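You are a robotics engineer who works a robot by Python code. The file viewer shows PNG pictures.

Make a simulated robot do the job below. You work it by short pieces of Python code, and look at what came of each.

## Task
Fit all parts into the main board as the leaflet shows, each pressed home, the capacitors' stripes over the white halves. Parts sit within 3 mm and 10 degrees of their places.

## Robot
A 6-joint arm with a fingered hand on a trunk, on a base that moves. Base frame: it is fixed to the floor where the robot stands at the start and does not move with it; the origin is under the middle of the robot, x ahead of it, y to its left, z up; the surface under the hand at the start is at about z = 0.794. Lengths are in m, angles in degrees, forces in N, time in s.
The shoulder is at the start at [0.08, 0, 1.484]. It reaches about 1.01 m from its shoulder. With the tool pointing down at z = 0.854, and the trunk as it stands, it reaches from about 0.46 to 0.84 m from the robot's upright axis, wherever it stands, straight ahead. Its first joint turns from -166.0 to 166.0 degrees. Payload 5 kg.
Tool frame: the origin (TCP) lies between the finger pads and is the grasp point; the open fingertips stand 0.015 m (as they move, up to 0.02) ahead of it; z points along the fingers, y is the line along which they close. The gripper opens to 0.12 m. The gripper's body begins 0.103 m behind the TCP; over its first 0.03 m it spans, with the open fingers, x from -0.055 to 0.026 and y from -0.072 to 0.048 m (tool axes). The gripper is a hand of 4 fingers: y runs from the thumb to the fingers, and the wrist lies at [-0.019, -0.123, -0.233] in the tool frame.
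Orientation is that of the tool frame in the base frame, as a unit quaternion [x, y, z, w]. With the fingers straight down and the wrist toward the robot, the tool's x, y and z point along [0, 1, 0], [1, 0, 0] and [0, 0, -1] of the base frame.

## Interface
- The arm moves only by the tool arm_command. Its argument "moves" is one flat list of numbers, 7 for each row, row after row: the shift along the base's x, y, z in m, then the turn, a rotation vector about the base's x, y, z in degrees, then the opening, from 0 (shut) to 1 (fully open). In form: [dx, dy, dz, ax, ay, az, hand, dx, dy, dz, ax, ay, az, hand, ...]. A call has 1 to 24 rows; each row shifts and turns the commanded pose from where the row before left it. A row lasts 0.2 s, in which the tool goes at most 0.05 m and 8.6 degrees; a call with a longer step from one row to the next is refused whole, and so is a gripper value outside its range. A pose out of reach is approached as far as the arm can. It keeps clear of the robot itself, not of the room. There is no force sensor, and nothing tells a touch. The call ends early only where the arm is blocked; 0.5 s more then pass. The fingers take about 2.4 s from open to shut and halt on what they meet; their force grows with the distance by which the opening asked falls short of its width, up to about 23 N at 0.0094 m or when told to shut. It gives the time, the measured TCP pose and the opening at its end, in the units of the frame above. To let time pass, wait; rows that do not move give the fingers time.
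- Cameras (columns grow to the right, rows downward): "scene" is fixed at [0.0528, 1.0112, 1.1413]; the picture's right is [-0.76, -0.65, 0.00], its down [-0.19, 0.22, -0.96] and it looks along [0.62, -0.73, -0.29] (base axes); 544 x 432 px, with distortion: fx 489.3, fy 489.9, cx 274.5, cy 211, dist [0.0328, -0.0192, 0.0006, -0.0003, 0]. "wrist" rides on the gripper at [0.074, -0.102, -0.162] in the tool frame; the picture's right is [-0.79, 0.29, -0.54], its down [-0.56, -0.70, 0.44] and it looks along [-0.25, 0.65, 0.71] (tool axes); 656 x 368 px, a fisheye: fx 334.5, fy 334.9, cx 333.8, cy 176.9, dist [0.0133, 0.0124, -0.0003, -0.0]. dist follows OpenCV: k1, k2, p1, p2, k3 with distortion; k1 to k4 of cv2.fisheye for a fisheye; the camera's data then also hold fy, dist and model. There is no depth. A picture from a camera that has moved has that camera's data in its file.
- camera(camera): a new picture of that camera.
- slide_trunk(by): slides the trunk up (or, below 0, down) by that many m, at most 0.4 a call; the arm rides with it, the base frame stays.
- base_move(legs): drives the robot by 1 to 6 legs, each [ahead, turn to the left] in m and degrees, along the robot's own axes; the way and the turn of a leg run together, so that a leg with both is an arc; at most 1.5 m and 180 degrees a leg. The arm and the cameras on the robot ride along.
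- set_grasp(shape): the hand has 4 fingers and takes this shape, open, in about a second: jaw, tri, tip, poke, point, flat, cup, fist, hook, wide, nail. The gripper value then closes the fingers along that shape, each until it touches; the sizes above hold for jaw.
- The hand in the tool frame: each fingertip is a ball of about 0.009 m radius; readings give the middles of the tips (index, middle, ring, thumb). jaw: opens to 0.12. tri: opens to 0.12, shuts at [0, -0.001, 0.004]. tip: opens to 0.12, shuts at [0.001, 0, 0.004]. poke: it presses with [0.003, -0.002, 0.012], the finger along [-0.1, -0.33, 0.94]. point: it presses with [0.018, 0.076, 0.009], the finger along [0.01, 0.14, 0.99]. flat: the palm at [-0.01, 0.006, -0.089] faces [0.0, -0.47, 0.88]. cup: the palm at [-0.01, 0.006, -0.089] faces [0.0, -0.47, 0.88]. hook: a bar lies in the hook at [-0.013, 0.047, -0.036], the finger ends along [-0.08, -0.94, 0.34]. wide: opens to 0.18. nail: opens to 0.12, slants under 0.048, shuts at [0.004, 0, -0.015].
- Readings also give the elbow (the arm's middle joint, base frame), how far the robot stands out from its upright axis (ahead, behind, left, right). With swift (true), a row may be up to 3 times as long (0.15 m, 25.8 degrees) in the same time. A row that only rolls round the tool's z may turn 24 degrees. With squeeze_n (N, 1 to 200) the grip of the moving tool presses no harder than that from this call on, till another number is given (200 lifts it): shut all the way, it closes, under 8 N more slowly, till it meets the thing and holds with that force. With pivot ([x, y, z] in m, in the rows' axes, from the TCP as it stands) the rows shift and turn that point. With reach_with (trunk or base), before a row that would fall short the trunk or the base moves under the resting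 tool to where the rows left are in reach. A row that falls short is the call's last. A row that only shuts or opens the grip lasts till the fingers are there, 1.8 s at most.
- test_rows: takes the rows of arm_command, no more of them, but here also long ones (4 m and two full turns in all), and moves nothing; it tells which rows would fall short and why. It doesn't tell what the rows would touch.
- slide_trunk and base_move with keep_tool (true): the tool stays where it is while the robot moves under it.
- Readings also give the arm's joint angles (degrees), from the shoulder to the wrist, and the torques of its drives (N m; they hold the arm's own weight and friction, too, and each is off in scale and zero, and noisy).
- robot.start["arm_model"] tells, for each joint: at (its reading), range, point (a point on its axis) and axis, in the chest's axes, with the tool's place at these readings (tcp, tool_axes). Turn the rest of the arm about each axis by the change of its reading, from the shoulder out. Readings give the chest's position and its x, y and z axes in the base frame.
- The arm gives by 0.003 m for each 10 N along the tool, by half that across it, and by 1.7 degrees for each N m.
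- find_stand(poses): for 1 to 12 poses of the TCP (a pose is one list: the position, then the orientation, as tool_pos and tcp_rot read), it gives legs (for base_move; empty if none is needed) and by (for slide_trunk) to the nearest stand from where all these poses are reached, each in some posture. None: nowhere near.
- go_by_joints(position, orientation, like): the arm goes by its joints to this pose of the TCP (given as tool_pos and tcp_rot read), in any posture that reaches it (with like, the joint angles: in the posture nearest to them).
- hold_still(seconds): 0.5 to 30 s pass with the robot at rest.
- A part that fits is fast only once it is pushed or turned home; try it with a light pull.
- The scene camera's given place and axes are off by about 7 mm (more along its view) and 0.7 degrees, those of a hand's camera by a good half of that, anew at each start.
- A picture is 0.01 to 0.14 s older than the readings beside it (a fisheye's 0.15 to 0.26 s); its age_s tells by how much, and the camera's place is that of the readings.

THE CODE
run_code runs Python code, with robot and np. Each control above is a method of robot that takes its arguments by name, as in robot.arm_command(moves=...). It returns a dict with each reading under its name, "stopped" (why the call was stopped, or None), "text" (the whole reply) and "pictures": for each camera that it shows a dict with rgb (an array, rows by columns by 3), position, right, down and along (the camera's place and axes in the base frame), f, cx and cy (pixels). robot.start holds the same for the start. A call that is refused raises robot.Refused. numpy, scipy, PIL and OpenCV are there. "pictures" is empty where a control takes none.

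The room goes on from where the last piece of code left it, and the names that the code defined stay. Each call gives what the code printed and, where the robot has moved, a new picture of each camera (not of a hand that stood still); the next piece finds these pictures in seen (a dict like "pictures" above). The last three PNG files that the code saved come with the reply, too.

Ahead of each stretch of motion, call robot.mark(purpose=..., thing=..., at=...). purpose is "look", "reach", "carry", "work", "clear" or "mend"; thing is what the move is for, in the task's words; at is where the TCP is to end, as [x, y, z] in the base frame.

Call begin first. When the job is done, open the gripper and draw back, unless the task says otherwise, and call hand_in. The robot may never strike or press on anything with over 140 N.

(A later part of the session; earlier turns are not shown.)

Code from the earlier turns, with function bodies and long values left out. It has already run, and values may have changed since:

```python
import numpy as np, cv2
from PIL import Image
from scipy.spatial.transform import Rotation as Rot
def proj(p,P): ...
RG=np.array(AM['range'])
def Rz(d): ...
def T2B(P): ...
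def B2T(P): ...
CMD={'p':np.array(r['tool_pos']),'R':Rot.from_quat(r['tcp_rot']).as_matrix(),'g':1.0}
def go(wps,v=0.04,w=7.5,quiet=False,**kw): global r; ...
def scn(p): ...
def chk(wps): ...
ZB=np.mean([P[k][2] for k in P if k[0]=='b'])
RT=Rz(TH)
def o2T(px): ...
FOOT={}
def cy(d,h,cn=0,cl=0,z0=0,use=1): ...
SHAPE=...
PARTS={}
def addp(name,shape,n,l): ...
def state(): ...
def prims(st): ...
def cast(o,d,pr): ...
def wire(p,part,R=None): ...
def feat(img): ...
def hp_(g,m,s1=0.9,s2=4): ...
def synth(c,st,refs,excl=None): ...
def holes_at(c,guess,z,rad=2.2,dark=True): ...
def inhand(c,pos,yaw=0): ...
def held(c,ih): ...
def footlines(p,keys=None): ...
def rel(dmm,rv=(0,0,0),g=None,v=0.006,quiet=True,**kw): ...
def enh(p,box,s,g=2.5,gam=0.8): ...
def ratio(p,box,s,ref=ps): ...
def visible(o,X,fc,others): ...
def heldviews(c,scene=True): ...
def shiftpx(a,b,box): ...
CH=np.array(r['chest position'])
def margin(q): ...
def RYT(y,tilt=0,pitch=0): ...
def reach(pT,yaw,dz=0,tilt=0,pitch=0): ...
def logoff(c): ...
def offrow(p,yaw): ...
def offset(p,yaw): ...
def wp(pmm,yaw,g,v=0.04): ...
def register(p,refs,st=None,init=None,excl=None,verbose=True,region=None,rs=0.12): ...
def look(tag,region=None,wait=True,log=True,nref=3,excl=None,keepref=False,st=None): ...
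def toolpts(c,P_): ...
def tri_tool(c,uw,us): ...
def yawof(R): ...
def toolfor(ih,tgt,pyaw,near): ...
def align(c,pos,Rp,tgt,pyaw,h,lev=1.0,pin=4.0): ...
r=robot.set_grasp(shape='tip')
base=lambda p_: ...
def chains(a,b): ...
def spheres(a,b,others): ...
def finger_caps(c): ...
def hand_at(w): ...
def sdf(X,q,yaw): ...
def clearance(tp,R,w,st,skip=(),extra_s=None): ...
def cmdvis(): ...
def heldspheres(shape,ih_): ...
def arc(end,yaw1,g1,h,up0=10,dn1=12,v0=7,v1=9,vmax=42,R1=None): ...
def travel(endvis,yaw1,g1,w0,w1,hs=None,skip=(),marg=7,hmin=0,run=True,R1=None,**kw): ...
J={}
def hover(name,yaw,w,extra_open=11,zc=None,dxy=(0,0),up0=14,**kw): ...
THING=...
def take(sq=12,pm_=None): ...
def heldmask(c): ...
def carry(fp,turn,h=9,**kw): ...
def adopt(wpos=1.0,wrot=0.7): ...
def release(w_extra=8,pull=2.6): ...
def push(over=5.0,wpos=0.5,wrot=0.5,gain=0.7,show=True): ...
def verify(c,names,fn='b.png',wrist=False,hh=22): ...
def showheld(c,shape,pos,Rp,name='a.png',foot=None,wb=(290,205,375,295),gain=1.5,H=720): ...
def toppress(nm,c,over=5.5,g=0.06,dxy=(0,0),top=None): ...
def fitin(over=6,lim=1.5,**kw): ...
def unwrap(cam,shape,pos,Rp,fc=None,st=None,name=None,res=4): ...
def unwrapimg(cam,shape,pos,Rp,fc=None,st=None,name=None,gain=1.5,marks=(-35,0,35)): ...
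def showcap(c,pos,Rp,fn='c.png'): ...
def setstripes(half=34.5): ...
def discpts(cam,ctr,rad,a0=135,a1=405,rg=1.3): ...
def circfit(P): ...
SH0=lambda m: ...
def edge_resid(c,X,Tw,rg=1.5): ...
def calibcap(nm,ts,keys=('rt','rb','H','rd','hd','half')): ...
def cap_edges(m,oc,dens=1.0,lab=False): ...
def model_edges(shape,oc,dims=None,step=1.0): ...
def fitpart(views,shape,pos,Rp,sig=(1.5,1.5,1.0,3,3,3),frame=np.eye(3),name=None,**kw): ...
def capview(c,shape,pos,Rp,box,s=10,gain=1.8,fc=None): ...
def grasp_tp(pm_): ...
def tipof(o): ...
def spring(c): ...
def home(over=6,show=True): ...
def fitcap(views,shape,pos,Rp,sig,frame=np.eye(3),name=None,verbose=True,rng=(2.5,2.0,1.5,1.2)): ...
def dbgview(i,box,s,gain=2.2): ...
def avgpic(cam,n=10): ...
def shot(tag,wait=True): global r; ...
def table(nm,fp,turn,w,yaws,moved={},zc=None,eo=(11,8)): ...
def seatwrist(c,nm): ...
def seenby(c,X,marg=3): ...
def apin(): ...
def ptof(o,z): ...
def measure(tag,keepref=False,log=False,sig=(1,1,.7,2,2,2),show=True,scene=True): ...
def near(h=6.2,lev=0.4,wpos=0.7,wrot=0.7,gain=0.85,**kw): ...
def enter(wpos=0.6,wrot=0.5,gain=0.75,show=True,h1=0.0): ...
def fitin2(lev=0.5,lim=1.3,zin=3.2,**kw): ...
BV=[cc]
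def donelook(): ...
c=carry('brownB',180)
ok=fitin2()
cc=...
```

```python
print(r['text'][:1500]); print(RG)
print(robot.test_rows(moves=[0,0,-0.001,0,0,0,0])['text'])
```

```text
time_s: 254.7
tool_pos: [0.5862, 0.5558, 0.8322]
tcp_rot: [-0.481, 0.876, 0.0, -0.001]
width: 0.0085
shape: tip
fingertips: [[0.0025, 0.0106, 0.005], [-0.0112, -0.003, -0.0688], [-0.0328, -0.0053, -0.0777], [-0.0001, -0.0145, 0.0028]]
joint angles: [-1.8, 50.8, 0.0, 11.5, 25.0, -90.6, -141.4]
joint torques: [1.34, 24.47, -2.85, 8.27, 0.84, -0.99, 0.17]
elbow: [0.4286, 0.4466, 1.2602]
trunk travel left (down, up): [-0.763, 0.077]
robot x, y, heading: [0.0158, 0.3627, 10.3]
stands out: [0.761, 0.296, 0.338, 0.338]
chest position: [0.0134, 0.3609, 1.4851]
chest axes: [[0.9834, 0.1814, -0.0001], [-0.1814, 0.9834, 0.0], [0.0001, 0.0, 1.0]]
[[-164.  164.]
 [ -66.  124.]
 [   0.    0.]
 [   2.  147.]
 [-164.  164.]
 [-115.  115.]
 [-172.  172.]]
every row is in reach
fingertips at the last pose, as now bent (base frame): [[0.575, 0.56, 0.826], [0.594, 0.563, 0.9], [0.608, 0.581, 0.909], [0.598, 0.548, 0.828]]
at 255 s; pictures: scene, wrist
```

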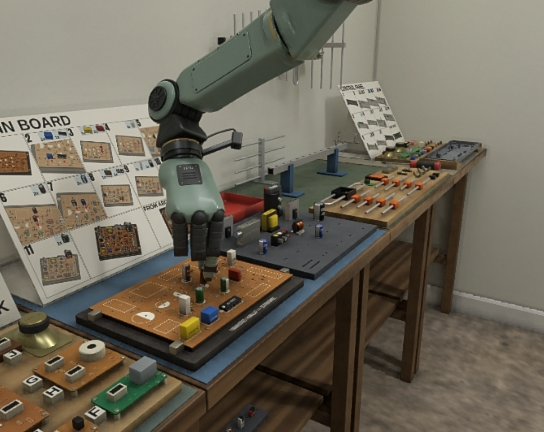

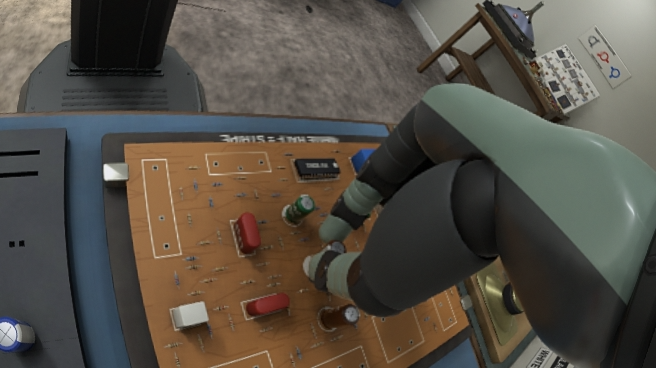

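```python
print(CH,r['chest position'])
def F3(fp,z): return np.array([*FOOT[fp][:2],ZB*1000+z])/1000
def M3(nm,z): return (PARTS[nm]['p']+[0,0,z])/1000
tests=[('brownB',F3('brownB',16),139),('brownB',F3('brownB',60),133),('big',F3('big',25),135),('big',F3('big',25),60),('bigpick',M3('big',30),-120),('bigpick',M3('big',30),-45),('avp',M3('av',18),-90),('av',F3('av',12),-90),('hs2',M3('hs2',37),-90),('hsR',F3('hsR',30),-90),('tuner',F3('tuner',30),90),('hsL',F3('hsL',30),90),('fly',M3('fly',65),0),('hs1',M3('hs1',37),0),('blue2',M3('blue2',22),30),('choke',F3('choke',20),0)]
for nm,p_,y in tests:
    out=[]
    for dz in(0,-0.05,-0.08):
        q=reach(p_,y,dz); out.append(None if q is None else q[[0,1,3,4,5,6]].round(0).astype(int).tolist())
    print(nm,y,out)
print(B2T(np.array(r['tool_pos'])-CMD['p'])*1000)
```

```text
[0.0149 0.36   1.4856] [0.0134, 0.3609, 1.4851]
brownB 139 [None, [-2, 43, 35, 26, -104, -135], [-2, 40, 45, 27, -111, -132]]
brownB 133 [[-1, 41, 38, 28, -103, -130], [-1, 38, 52, 30, -113, -124], [-1, 37, 57, 31, -117, -121]]
big 135 [None, [-12, 50, 22, 31, -93, -126], [-12, 45, 37, 32, -102, -121]]
big 60 [[-11, 17, 71, 29, -65, -55], [-11, 17, 80, 28, -72, -50], [-11, 17, 85, 27, -77, -48]]
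bigpick -120 [[20, 43, 25, -37, -79, 112], [20, 37, 46, -36, -91, 103], [20, 36, 53, -36, -96, 99]]
bigpick -45 [[31, 17, 71, -12, -52, 20], [31, 17, 80, -11, -61, 18], [31, 17, 85, -10, -66, 17]]
avp -90 [[4, 20, 64, -37, -84, 92], [4, 19, 74, -37, -91, 86], [4, 19, 79, -37, -95, 83]]
av -90 [[-23, 12, 76, -34, -103, 111], [-23, 12, 85, -36, -110, 106], [-23, 12, 90, -37, -114, 103]]
hs2 -90 [[18, 34, 44, -38, -71, 84], [18, 31, 57, -36, -79, 78], [18, 31, 63, -36, -84, 74]]
hsR -90 [[-20, 43, 27, -34, -86, 118], [-20, 38, 46, -35, -98, 110], [-20, 37, 53, -35, -103, 107]]
tuner 90 [[14, 18, 72, 36, -97, -101], [14, 17, 81, 37, -104, -95], [14, 17, 85, 38, -108, -92]]
hsL 90 [[-7, 41, 31, 39, -71, -94], [-7, 37, 48, 37, -81, -86], [-7, 36, 55, 37, -86, -82]]
fly 0 [[32, 34, 49, 23, -52, -40], [32, 33, 60, 20, -61, -36], [32, 33, 65, 20, -66, -34]]
hs1 0 [[15, 22, 64, 11, -51, -18], [15, 21, 74, 10, -59, -16], [15, 22, 79, 9, -64, -15]]
blue2 30 [[39, 15, 73, 35, -74, -73], [39, 14, 82, 34, -82, -68], [39, 14, 87, 34, -86, -65]]
choke 0 [[-28, 5, 87, -20, -60, 34], [-28, 5, 95, -18, -68, 31], [-28, 6, 100, -18, -73, 30]]
[-0.97862477  0.92534037  6.25066111]
at 255 s; pictures: none, as the robot has not moved
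```

```python
robot.mark(purpose='mend',thing=THING['brown'],at=[float(x) for x in T2B((J['c']['tp']+[0,0,9])/1000)])
rel([0,0,9],v=0.006)
def errs(): return (B2T(np.array(r['tool_pos'])-CMD['p'])*1000).round(1),np.degrees(B2T(Rot.from_matrix(Rot.from_quat(r['tcp_rot']).as_matrix()@CMD['R'].T).as_rotvec())).round(2),r['joint angles'],r['tool_pos']
print(errs())
if r['tool_pos'][2]>0.837:
    r=robot.slide_trunk(by=-0.04,keep_tool=True); print(r['stopped'],errs(),r['chest position'])
```

```text
(array([-1.9,  0.7,  5.9]), array([-0.36, -0.34, -3.16]), [-1.8, 44.8, 0.0, 25.9, 25.3, -98.1, -137.8], [0.5853, 0.5554, 0.8408])
None (array([-2.1,  0.5,  6.3]), array([-0.36, -0.34, -3.16]), [-1.8, 39.9, 0.0, 42.5, 26.6, -108.7, -132.6], [0.5852, 0.5552, 0.8412]) [0.0141, 0.3602, 1.4454]
at 257 s; pictures: scene, wrist
```

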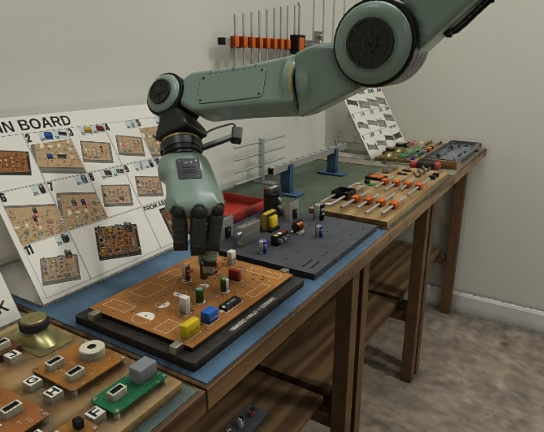

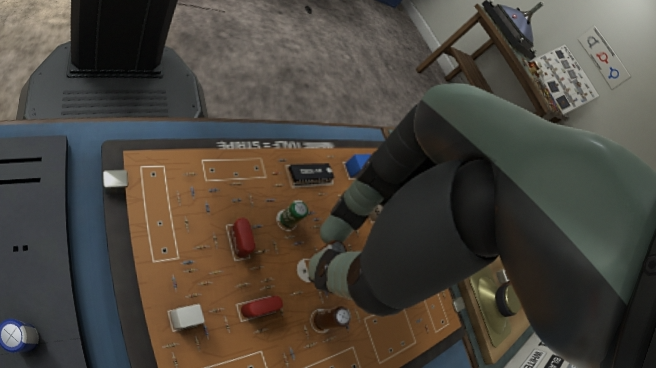

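```python
CH=CH+[0,0,-0.04]
CMD['p']=np.array(r['tool_pos'])-T2B(np.array([2.0,0.9,-1.4])/1000)
CMD['R']=Rot.from_rotvec(-np.radians(T2B(np.array([-0.04,0.11,0.38])))).as_matrix()@Rot.from_quat(r['tcp_rot']).as_matrix()
print(errs()); print(CMD.get('yaw'))
c=J['c']; o=J['fit']; J['ih']=(c['tR'].T@(o[0]-c['tp']),c['tR'].T@o[1])
c=measure('up',sig=(1,1,1,4,5,2)); print('in hand',c['tR'].T@(J['fit'][0]-c['tp']))
```

```text
(array([ 2. ,  0.9, -1.4]), array([-0.04,  0.11,  0.38]), [-1.8, 39.9, 0.0, 42.5, 26.6, -108.7, -132.6], [0.5852, 0.5552, 0.8412])
135.02080391673888
brown2_up ncc 0.99 n 28658 last 0.04 tool [667.76 460.41 840.79] vis-cmd [ 4.83  4.6  -1.81] deg [-0.01  0.1   0.26]
fit [-0.53  0.09  0.49  1.33  0.84  6.12] +- [0.13 0.16 0.27 2.05 0.92 2.03] n [49, 46] cost 12.8
pred [-2.35  0.33 14.85] fit [-1.9   0.09 14.38] rot [-0.3 -4.5 -5.6] top [-3.84  0.34] tips [0.0019, 0.0124, 0.0042] [0.0005, -0.0137, 0.0026] tau [0.93, 23.85, -2.96, 9.62, 1.04, -0.64, 0.18]
in hand [-1.56850985 -2.4772719  23.02129814]
at 257 s; pictures: scene, wrist, a.png
```

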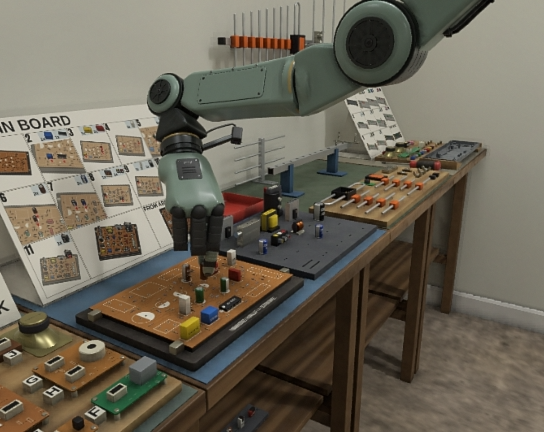

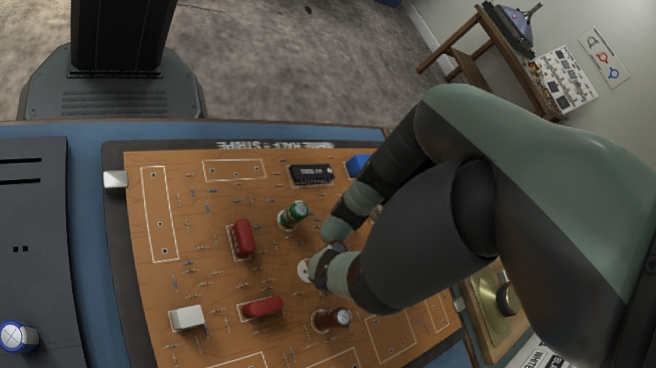

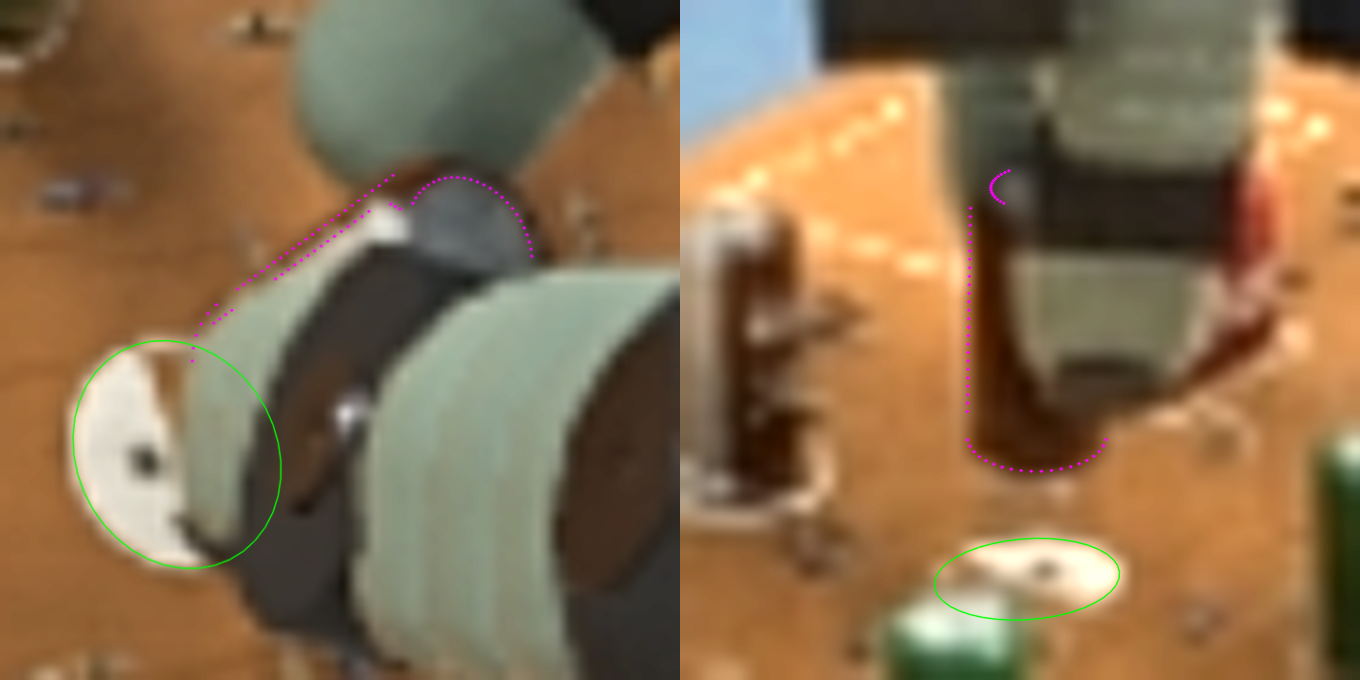

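```python
o=J['fit']; Rn=Rot.from_rotvec(np.radians([0.5,-4.0,-4])).as_matrix()@Rz(180); mid=o[0]+o[1]@[0,0,20]; P_=mid-Rn@[0,0,20]; print(P_-J['tgt'])
J['pred']=(P_,Rn); J['fit']=(P_,Rn,0)
pc,Rc,d,rv=align(c,P_,Rn,J['tgt'],180,-6,lev=0.85,pin=apin()); ok=chk([(pc,Rc,0,0.004)])
if ok:
    robot.mark(purpose='mend',thing=THING['brown'],at=[float(x) for x in T2B((c['tp']+d+[0,0,12])/1000)])
    near(h=6.8,lev=0.85,gain=0.9); print(errs())
```

```text
[-2.05288511  0.41817753 14.36379715]
ik ok False lo [  -2.   40.    0.   13.   24. -109. -141.] hi [  -2.   52.    0.   42.   26.  -97. -133.]
at 257 s; pictures: none, as the robot has not moved
```

```python
pc,Rc,d,rv=align(c,P_,Rn,J['tgt'],180,-6,lev=0.25,pin=4.5); ok=chk([(pc,Rc,0,0.004)])
if ok:
    robot.mark(purpose='mend',thing=THING['brown'],at=[float(x) for x in T2B((c['tp']+d+[0,0,12])/1000)])
    adopt(1,1); pc,Rc,d,rv=align(c,P_,Rn,J['tgt'],180,6.5,lev=0.25,pin=4.5); print(d.round(2),rv.round(1))
    go([(pc,Rc,0,0.003)],w=3,quiet=True); c=measure('near',sig=(.6,.6,.5,2,2,1.5)); print(errs(),'tip',tipof(J['fit']),tipof(J['pred']))
```

```text
ik ok True lo [  -2.   39.    0.   31.   24. -109. -138.] hi [  -2.   44.    0.   43.   26. -104. -133.]
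[ 2.21 -0.58 -7.83] [-0.1  1.   4. ]
brown2_near ncc 0.98 n 31019 last 0.01 tool [670.26 458.75 833.22] vis-cmd [ 5.12  3.53 -1.55] deg [-0.02  0.17  0.67]
fit [-0.05  0.16 -0.06 -0.26  0.93  0.55] +- [0.12 0.15 0.22 1.17 0.65 1.75] n [43, 45] cost 6.2
pred [ 0.02 -1.1   6.75] fit [-0.34 -1.18  6.8 ] rot [-0.1 -2.1 -0.1] top [-1.27 -1.13] tips [0.0019, 0.0124, 0.0042] [0.0005, -0.0137, 0.0026] tau [0.96, 24.0, -3.19, 9.77, 0.85, -0.73, 0.18]
(array([ 2.5, -0.3, -0.7]), array([-0.04,  0.16,  0.74]), [-2.4, 44.7, 0.0, 31.5, 24.1, -105.6, -138.4], [0.5882, 0.5539, 0.8341]) tip [-0.17 -1.19  2.3 ] [ 0.25 -1.06  2.25]
at 259 s; pictures: scene, wrist, a.png
```

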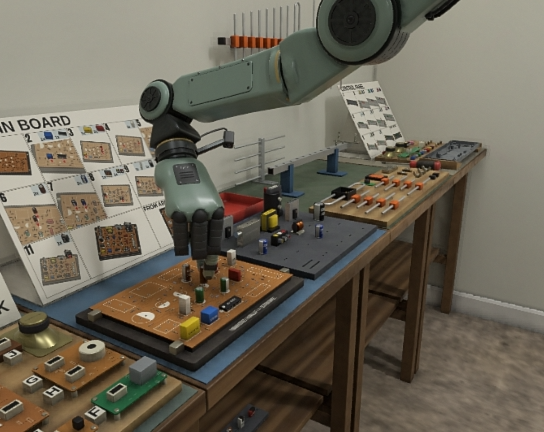

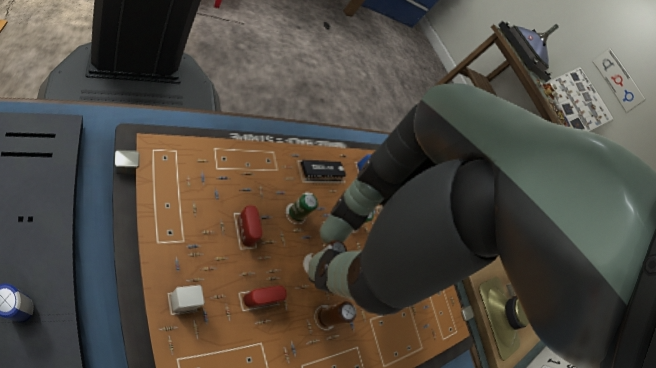

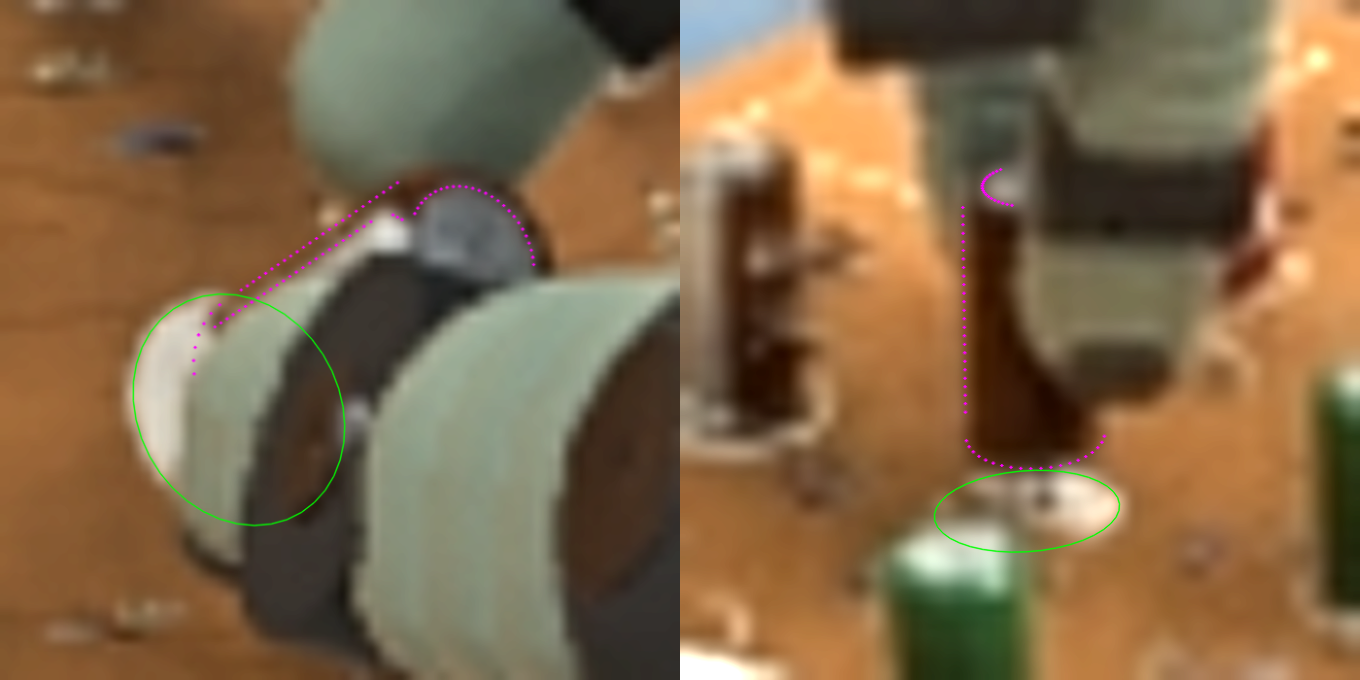

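```python
t=robot.test_rows(moves=[float(x) for x in np.r_[T2B(np.array([0.0005,0.001,-0.016])),0,0,0,0]]); print(t['text'][:200])
t2=robot.test_rows(moves=[float(x) for x in np.r_[T2B(np.array([0.0005,0.001,-0.022])),0,0,0,0]]); print(t2['text'][:200])
if 'every row' in t['text']:
    z=enter(gain=0.85); print(errs())
    if z<3.2:
        ok=home(); print(errs())
        if ok:
            release(); cc=donelook()
            for nm in('brown2','brown1','green2'): seatwrist(cc,nm)
```

```text
every row is in reach
fingertips at the last pose, as now bent (base frame): [[0.577, 0.561, 0.813], [0.598, 0.565, 0.886], [0.61, 0.584, 0.895], [0.601, 0.55, 0.815]]
every row is in reach
fingertips at the last pose, as now bent (base frame): [[0.577, 0.561, 0.807], [0.598, 0.565, 0.88], [0.61, 0.584, 0.889], [0.601, 0.55, 0.809]]
last corr [ 0.46  1.17 -0.69] [-0.   0.  -0.1]
brown2_in ncc 0.98 n 31574 last 0.02 tool [670.24 460.61 828.74] vis-cmd [4.71 4.39 0.73] deg [-0.    0.16  0.86]
fit [-0.23  0.01 -0.91  0.43  0.55  3.8 ] +- [0.12 0.15 0.22 0.96 0.8  1.8 ] n [49, 45] cost 12.2
pred [-0.21  0.72  2.3 ] fit [-0.06  0.58  3.2 ] rot [-0.7 -2.6 -3.6] top [-1.17  0.91] tips [0.0019, 0.0115, 0.0049] [0.0005, -0.0137, 0.0026] tau [1.35, 21.65, -2.72, 7.54, 0.64, 0.16, 0.03]
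entered to 2.3 spring 2.3
(array([3.2, 1. , 1.2]), array([0.06, 0.2 , 1.04]), [-2.6, 45.8, 0.0, 28.5, 23.9, -103.8, -139.1], [0.5889, 0.5563, 0.8292])
brown2_home ncc 0.98 n 32061 last 0.01 tool [670.99 460.16 825.44] vis-cmd [5.46 3.94 3.45] deg [0.03 0.21 0.86]
fit [ 0.07 -0.47 -1.99  0.07  1.85  3.6 ] +- [0.12 0.16 0.24 1.21 0.76 1.9 ] n [53, 41] cost 16.4
pred [ 0.52  0.28 -1.  ] fit [ 0.52 -0.65  0.97] rot [-1.4 -1.4 -3.3] top [-0.09 -0.  ] tips [0.0018, 0.0103, 0.0048] [0.0005, -0.0137, 0.0026] tau [0.48, 19.5, -2.47, 6.75, 0.61, 0.98, -0.06]
spring 5.0 NOT SEATED
(array([4.9, 0.4, 3.4]), array([0.17, 0.24, 1.04]), [-2.5, 46.9, 0.0, 25.9, 23.8, -102.6, -139.7], [0.5906, 0.556, 0.8254])
at 263 s; pictures: scene, wrist, a.png
```

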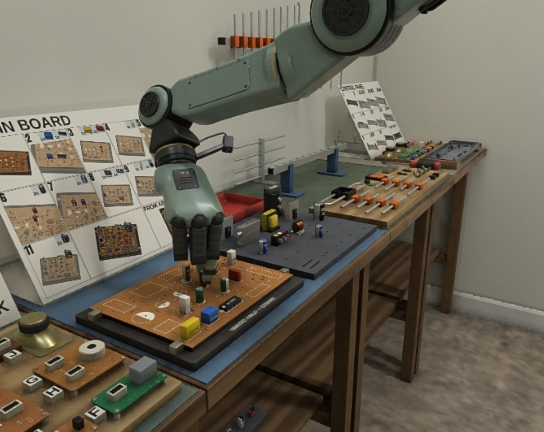

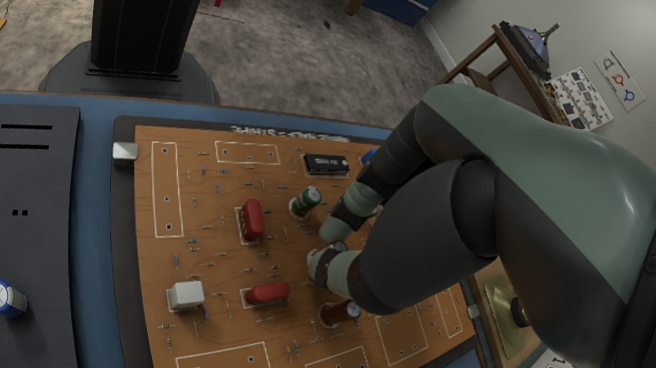

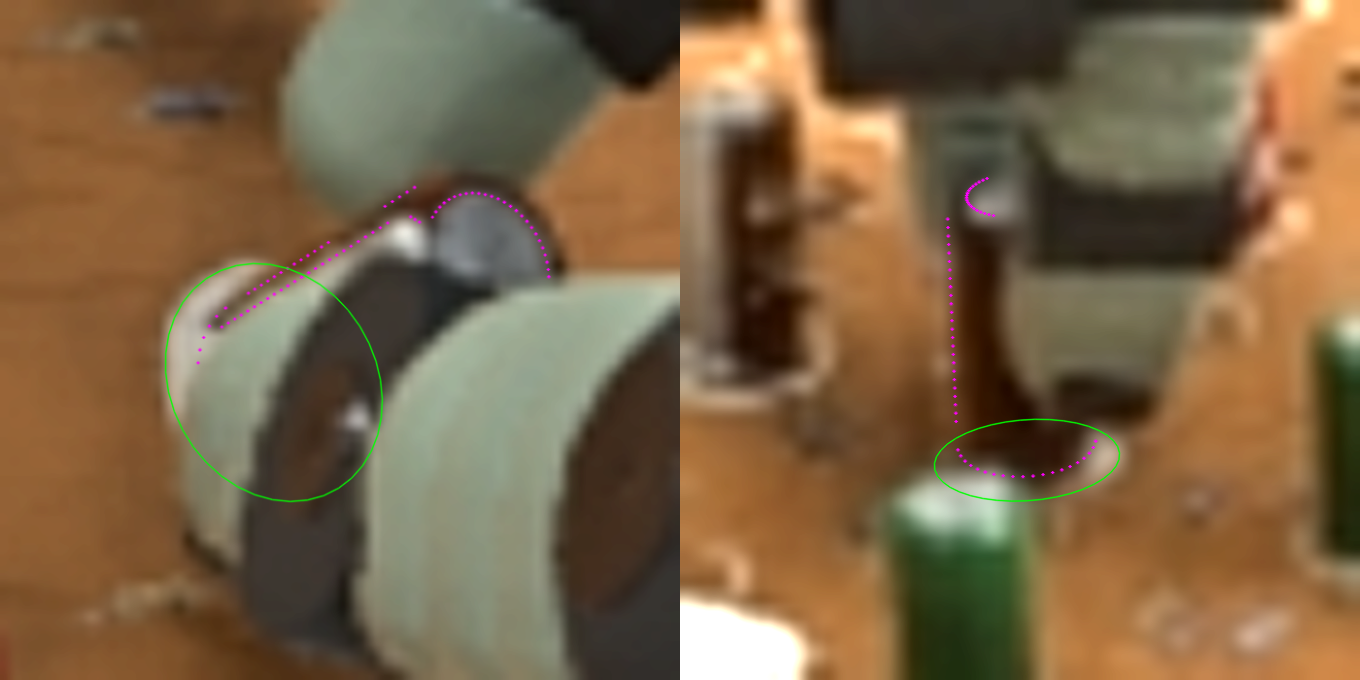

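```python
seatwrist_=lambda c:fitpart([(c,finger_caps(c),c['state'])],J['shape'],J['tgt'],Rz(J['turn']),sig=(.12,.12,1.5,.5,.5,3),name=J['name'],verbose=False)[0]-J['tgt']
print('before',seatwrist_(J['c']).round(2))
rel([0,0,-3],v=0.002); c=measure('home',sig=(.6,.6,1.5,2,2,2)); J['home']=c; print('spring',spring(c),errs()); print('after',seatwrist_(c).round(2))
```

```text
before [-0.2  -0.09  0.92]
brown2_home ncc 0.98 n 32167 last 0.02 tool [671.31 459.91 824.72] vis-cmd [5.78 3.69 5.72] deg [0.03 0.22 0.86]
fit [ 0.09 -0.52 -2.46  0.03  1.    3.93] +- [0.13 0.16 0.24 1.23 0.89 1.98] n [50, 40] cost 15.3
pred [ 0.84  0.03 -1.72] fit [ 1.04 -0.72  0.72] rot [-0.8 -1.9 -3.7] top [ 0.22 -0.36] tips [0.0018, 0.0103, 0.0048] [0.0011, -0.0141, 0.0028] tau [-0.55, 17.34, -3.21, 6.03, 0.48, 1.77, -0.22]
spring 7.277330712028629 (array([3.6, 0.4, 7.3]), array([0.17, 0.24, 1.04]), [-2.5, 47.7, 0.0, 24.0, 23.7, -101.6, -140.2], [0.5894, 0.5558, 0.8263])
after [-0.1  -0.04  0.14]
at 264 s; pictures: scene, wrist, a.png
```

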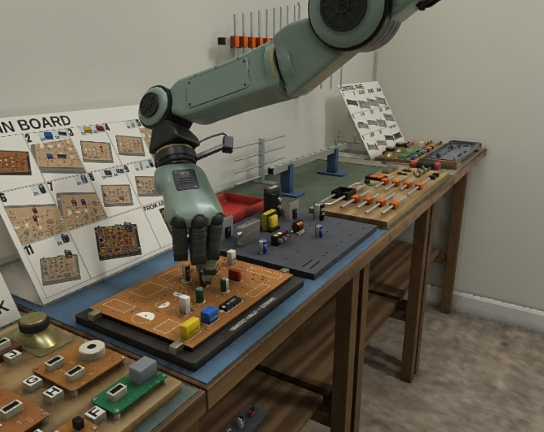

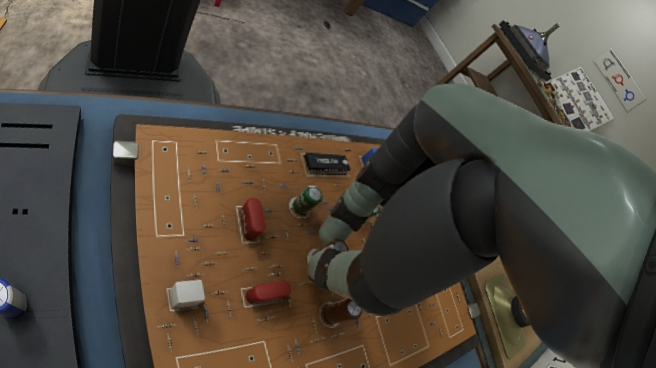

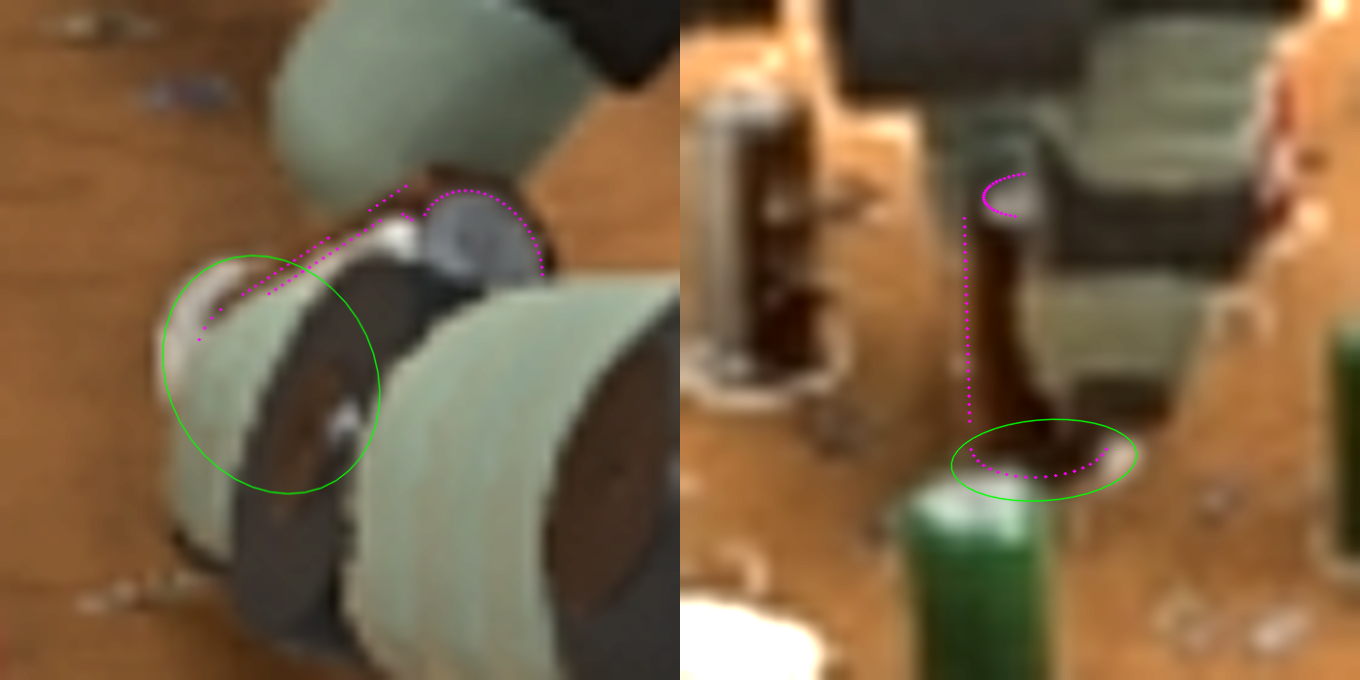

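```python
release(); cc=donelook()
for nm in('brown2','brown1','green2'): seatwrist(cc,nm)
table('blue1','blueA',90,16,(-60,-45,-30,-15,0,15,30))
table('blue2','blueA',90,16,(-60,-45,-30,-15,0,15,30))
table('blue1','blueB',0,16,(-75,-60,-45,-30,-15,0,15,30,45,60))
table('blue2','blueB',0,16,(-75,-60,-45,-30,-15,0,15,30,45,60))
```

```text
brown2_pull ncc 0.98 n 31734 last 0.03 tool [670.13 461.1  826.79] vis-cmd [ 4.6   4.88 -2.08] deg [-0.07  0.2   0.83]
pull: tool rose 2.07 spring -0.5 tau [-0.18, 24.54, -2.92, 9.34, 1.64, -1.25, 0.17]
t 266.6 grip w 0.0214 tips [0.0007, 0.0186, 0.0045] [0.0001, -0.0205, 0.0031] err [ 2.3  1.8 -1.3] None
brown2_done ncc 0.98 n 31571 last 0.03 tool [669.82 461.75 827.27] vis-cmd [ 4.29  5.53 -1.6 ] deg [-0.03  0.2   0.84]
wrist seat brown2 [-0.05 -0.1   2.29] [-0.4  0.3 -1.1] 0.19
wrist seat brown1 [-0.02 -0.1  -2.73] [-0.2 -0.1 -0.1] 0.59
wrist seat green2 [-0.23 -0.01  0.39] [0.1 0.3 0.4] 0.25
blue1 blueA {}
  -60>30: 10.0 av / 6.9 white2
  -45>45: 8.9 tuner / 11.3 green1
  -30>60: 4.1 tuner / 13.4 green1
  -15>75: 1.6 tuner / 18.1 green1
  0>90: 3.3 tuner / 24.3 green1
  15>105: 7.3 tuner / 24.9 white2
  30>120: 14.8 tuner / 18.3 white2
blue2 blueA {}
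  -60>30: 17.0 choke / 6.9 white2
  -45>45: 9.1 choke / 11.3 green1
  -30>60: 3.3 choke / 13.4 green1
  -15>75: 1.1 choke / 18.1 green1
  0>90: 0.7 choke / 24.3 green1
  15>105: 2.1 choke / 24.9 white2
  30>120: 6.3 choke / 18.3 white2
blue1 blueB {}
  -75>-75: 5.4 av / 1.4 brown1
  -60>-60: 10.0 av / 0.7 brown1
  -45>-45: 8.9 tuner / 4.9 brown1
  -30>-30: 4.1 tuner / 6.5 green1
  -15>-15: 1.6 tuner / 2.7 green1
  0>0: 3.3 tuner / 1.9 green1
  15>15: 7.3 tuner / 4.6 green1
  30>30: 14.8 tuner / 9.7 brown2
  45>45: 16.4 av / 3.4 brown2
  60>60: 10.4 av / -1.2 brown2
blue2 blueB {}
  -75>-75: 24.7 choke / 1.4 brown1
  -60>-60: 17.0 choke / 0.7 brown1
  -45>-45: 9.1 choke / 4.9 brown1
  -30>-30: 3.3 choke / 6.5 green1
  -15>-15: 1.1 choke / 2.7 green1
  0>0: 0.7 choke / 1.9 green1
  15>15: 2.1 choke / 4.6 green1
  30>30: 6.3 choke / 9.7 brown2
  45>45: 13.6 choke / 3.4 brown2
  60>60: 21.2 choke / -1.2 brown2
at 267 s; pictures: scene, wrist
```

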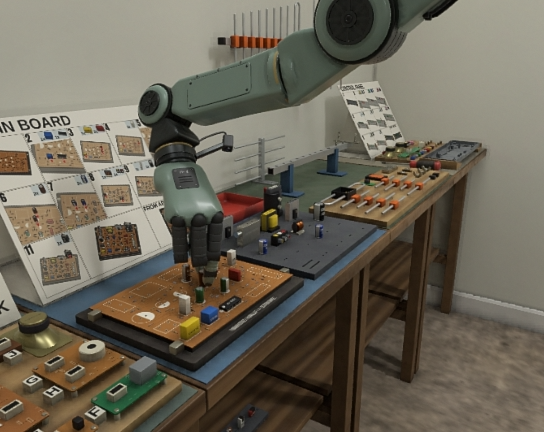

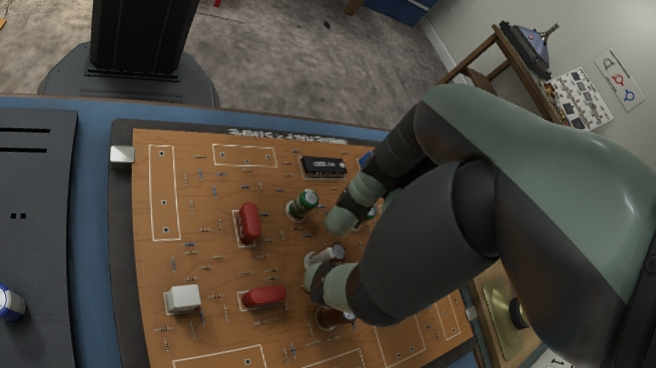

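```python
ims=[]; im2=[]
for c in (J['home'],J['pull'],cc):
    u=proj(c,T2B((J['tgt']+[0,0,12])/1000))[0].round().astype(int); box=(u[0]-30,u[1]-28,u[0]+30,u[1]+28)
    im=capview(c,'brown',J['tgt'],Rz(180),box,8,fc=finger_caps(c)); ims.append(im)
    s_=scn(c['scene']); v=proj(s_,T2B((J['tgt']+[0,0,12])/1000))[0].round().astype(int); im2.append(capview(s_,'brown',J['tgt'],Rz(180),(v[0]-15,v[1]-15,v[0]+15,v[1]+15),16))
    o=fitpart(heldviews(c),'brown',J['tgt'],Rz(180),sig=(.4,.4,1.5,3,3,4),name='brown2'); print((o[0]-J['tgt']).round(2),np.degrees(Rot.from_matrix(o[1]@Rz(-180)).as_rotvec()).round(1),ptof(o,25.5))
Image.fromarray(np.vstack([np.hstack(ims),np.hstack(im2)])).save('b.png')
```

```text
fit [ 0.21 -0.46  0.74 -1.22  0.14 -1.95] +- [0.1  0.17 0.27 1.74 1.15 1.75] n [45, 42] cost 8.8
[ 0.15 -0.89  0.74] [-1.2  0.1 -1.9] [ 0.23 -0.35 26.24]
fit [-0.39  0.26  1.33 -1.6  -0.67 -3.13] +- [0.1  0.17 0.28 1.83 1.46 1.93] n [36, 42] cost 5.3
[-0.17 -0.31  1.34] [-1.6 -0.7 -3.1] [-0.45  0.41 26.83]
fit [-0.05  0.6   1.43 -2.55  0.23 -1.32] +- [0.08 0.16 0.23 1.03 0.58 1.26] n [90, 41] cost 11.7
[-0.14 -0.29  1.45] [-2.6  0.2 -1.3] [-0.03  0.84 26.93]
at 267 s; pictures: b.png
```

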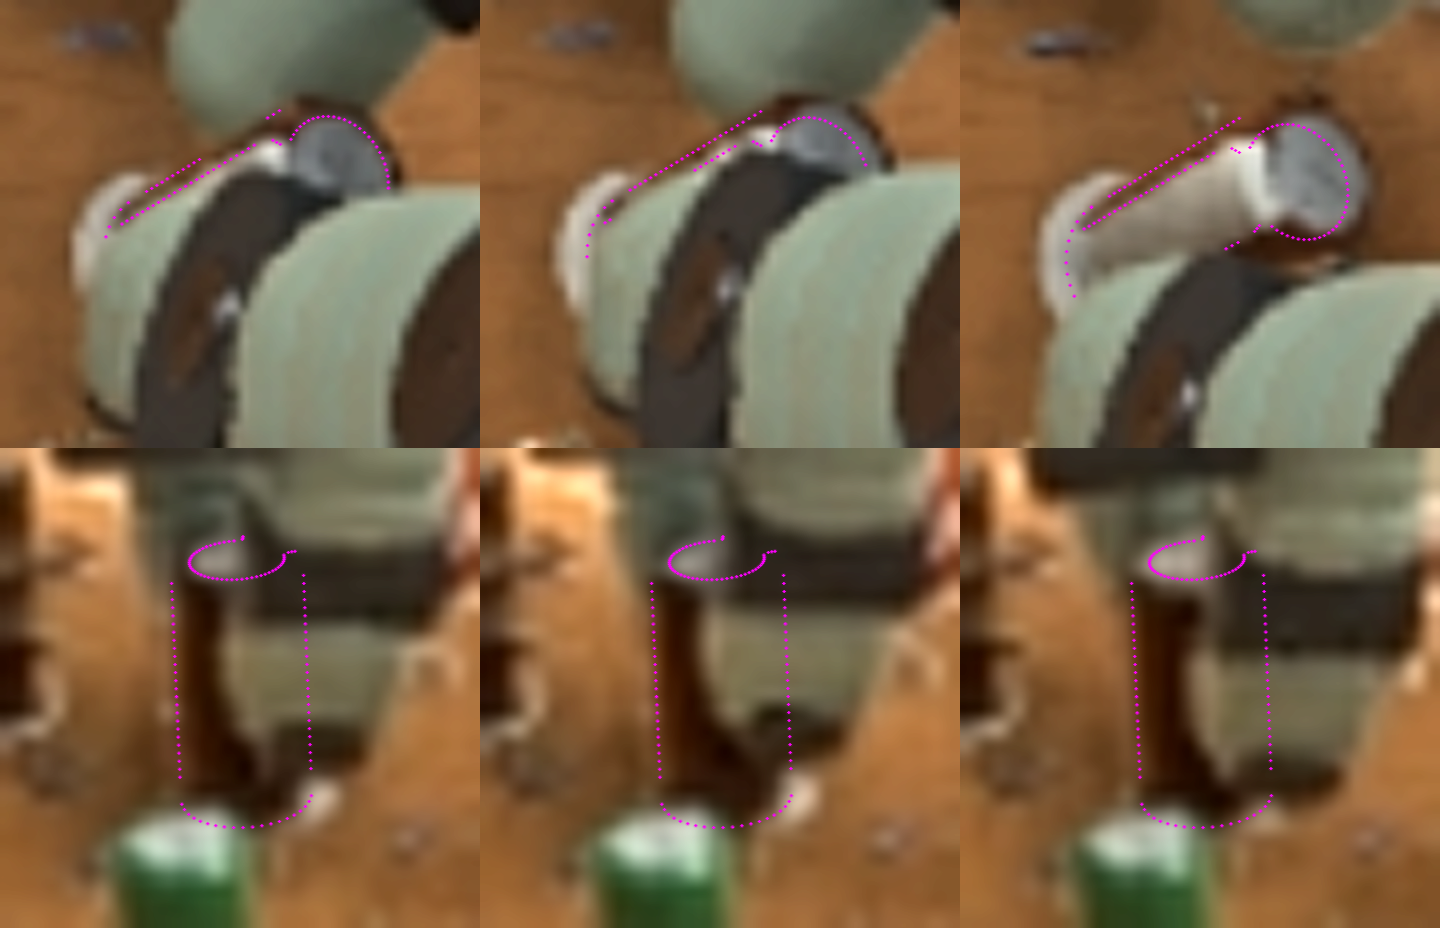

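```python
print(errs())
```

```text
(array([ 2.3,  1.8, -1.3]), array([-0.04,  0.16,  0.89]), [-2.7, 45.2, 0.0, 29.8, 24.1, -104.4, -138.7], [0.5879, 0.557, 0.8276])
at 267 s; pictures: none, as the robot has not moved
```

```python
def mendpress(nm,c,dyaw=0,dxy=(0,0),over=6.5,g=0.08,top=None,purpose='work'):
    v=PARTS[nm]; top=max(q[4] for q in SHAPE[v['shape']]) if top is None else top; w=g*120
    R1=RT@Rz(dyaw)@RT.T@CMD['R']; tR=Rz(dyaw)@c['tR']; tp=v['p']+[*dxy,top+9]-tR@[1.3,w/2+8.3,5.0]; d=tp-c['tp']; p0_=B2T(CMD['p'])
    robot.mark(purpose=purpose,thing=THING[v['shape']],at=[float(x) for x in T2B(tp/1000)])
    W=[(p0_+np.array([0,0,d[2]+3])/1000,CMD['R'],CMD['g'],0.008),(p0_+np.r_[d[:2]*0.5,d[2]+7]/1000,Rot.from_rotvec(Rot.from_matrix(R1@CMD['R'].T).as_rotvec()*0.5).as_matrix()@CMD['R'],(g+CMD['g'])/2,0.007),(p0_+np.r_[d[:2],d[2]+4]/1000,R1,g,0.007),(p0_+(d-[0,0,over])/1000,R1,g,0.003)]
    if not chk(W): return None
    go(W,quiet=True); CMD['yaw']=CMD['yaw']+dyaw
    c2=look(nm+'_top',log=False); print('top at',(c2['tp']+c2['tR']@(np.array(c2['tips'][0])*1000)-[0,0,9]-v['p']).round(1),'tau',r['joint torques'],errs()); return c2
c2=mendpress('brown2',cc,dyaw=-12,dxy=(0,-0.8),purpose='mend')
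if c2: 
    u=proj(c2,T2B((J['tgt']+[0,0,12])/1000))[0].round().astype(int); s_=scn(c2['scene']); v=proj(s_,T2B((J['tgt']+[0,0,12])/1000))[0].round().astype(int)
    Image.fromarray(np.hstack([capview(c2,'brown',J['tgt'],Rz(180),(u[0]-30,u[1]-30,u[0]+30,u[1]+30),8),capview(s_,'brown',J['tgt'],Rz(180),(v[0]-15,v[1]-15,v[0]+15,v[1]+15),16)])).save('b.png')
```

```text
ik ok True lo [  -3.   40.    0.   30.   24. -110. -139.] hi [   1.   45.    0.   43.   29. -104. -126.]
brown2_top ncc 0.98 n 28365 last 0.01 tool [682.44 448.26 841.51] vis-cmd [4.56 3.84 4.23] deg [0.09 0.26 0.76]
top at [ 0.6 -4.6 25. ] tau [-0.89, 18.08, -3.1, 7.77, 1.22, 1.25, -0.1] (array([ 2.7, -0.5,  5. ]), array([0.2 , 0.25, 0.94]), [0.6, 42.8, 0.0, 36.9, 28.7, -104.9, -128.5], [0.6027, 0.545, 0.8423])
at 270 s; pictures: scene, wrist, b.png
```

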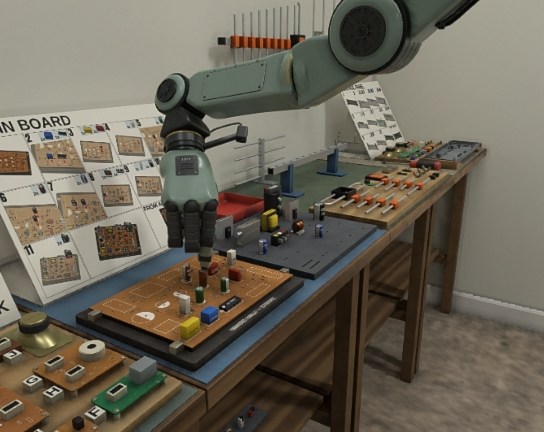

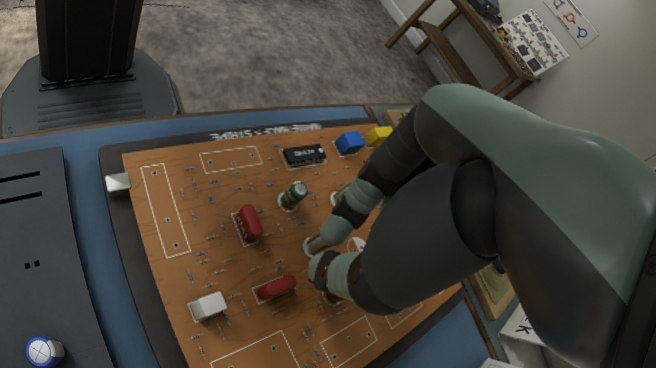

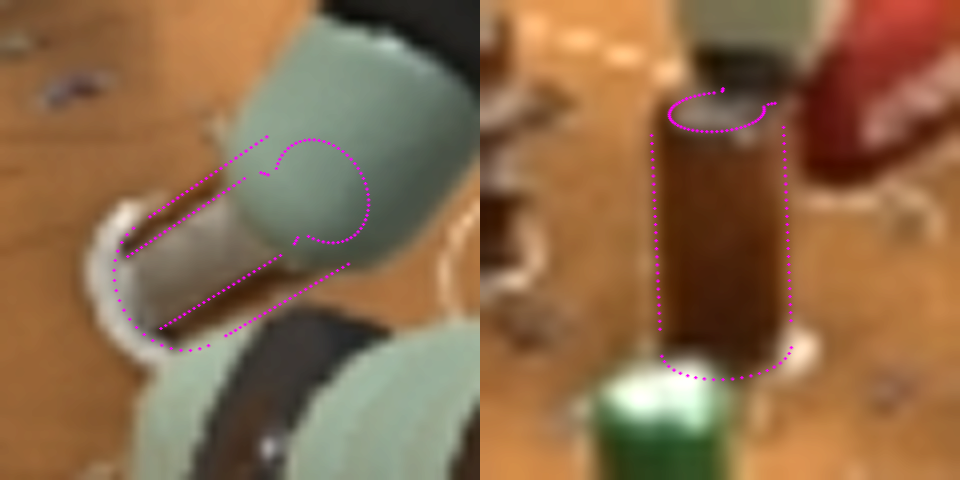

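```python
table('blue2','blueA',90,16,(-60,-50,-45,-40,-30),{'blue1':('blueB',0)})
c=hover('blue1',28,16,up0=8)
verify(c,['brown2','green2'])
Image.fromarray(capview(c,'blue',J['pm'],np.eye(3),(285,220,355,290),8,fc=finger_caps(c))).save('c.png')
```

```text
blue2 blueA {'blue1': ('blueB', 0)}
  -60>30: 17.0 choke / 6.9 white2
  -50>40: 11.6 choke / 11.2 white2
  -45>45: 9.1 choke / 10.6 blue1
  -40>50: 6.8 choke / 8.4 blue1
  -30>60: 3.3 choke / 4.0 blue1
h 853 rows 15 ends [-6.8, 10.2]
ik ok True lo [   1.   11.    0.   37.   27. -107. -128.] hi [ 21.  43.   0.  90.  37. -75. -48.]
t 273.3 T [0.6808 0.2765 0.839 ] err mm [1.8 0.6 0.6] deg [ 0.51 -0.08  0.78] w 0.0273 tau [1.17, 15.31, -3.09, 12.26, 1.11, 0.83, 0.13]
blue1_hover ncc 0.96 n 30063 last 0.02 tool [682.   277.23 838.06] vis-cmd [ 2.96  1.32 -0.36] deg [ 0.29 -0.05  0.73]
fit [ 0.01  0.12  0.14  0.07  0.06 -0.03] +- [0.13 0.07 0.19 0.18 0.19 0.46] n [126, 121] cost 16.5
part [680.26 276.86 793.64] map [680.27 276.71 793.5 ]
seat brown2 [0.15 0.05 1.32] [ 0.1 -0.3 -0. ] 0.15
seat green2 [-0.39 -0.32  0.92] [-0.4  0.5  0. ] 0.11
at 274 s; pictures: scene, wrist, b.png, c.png
```

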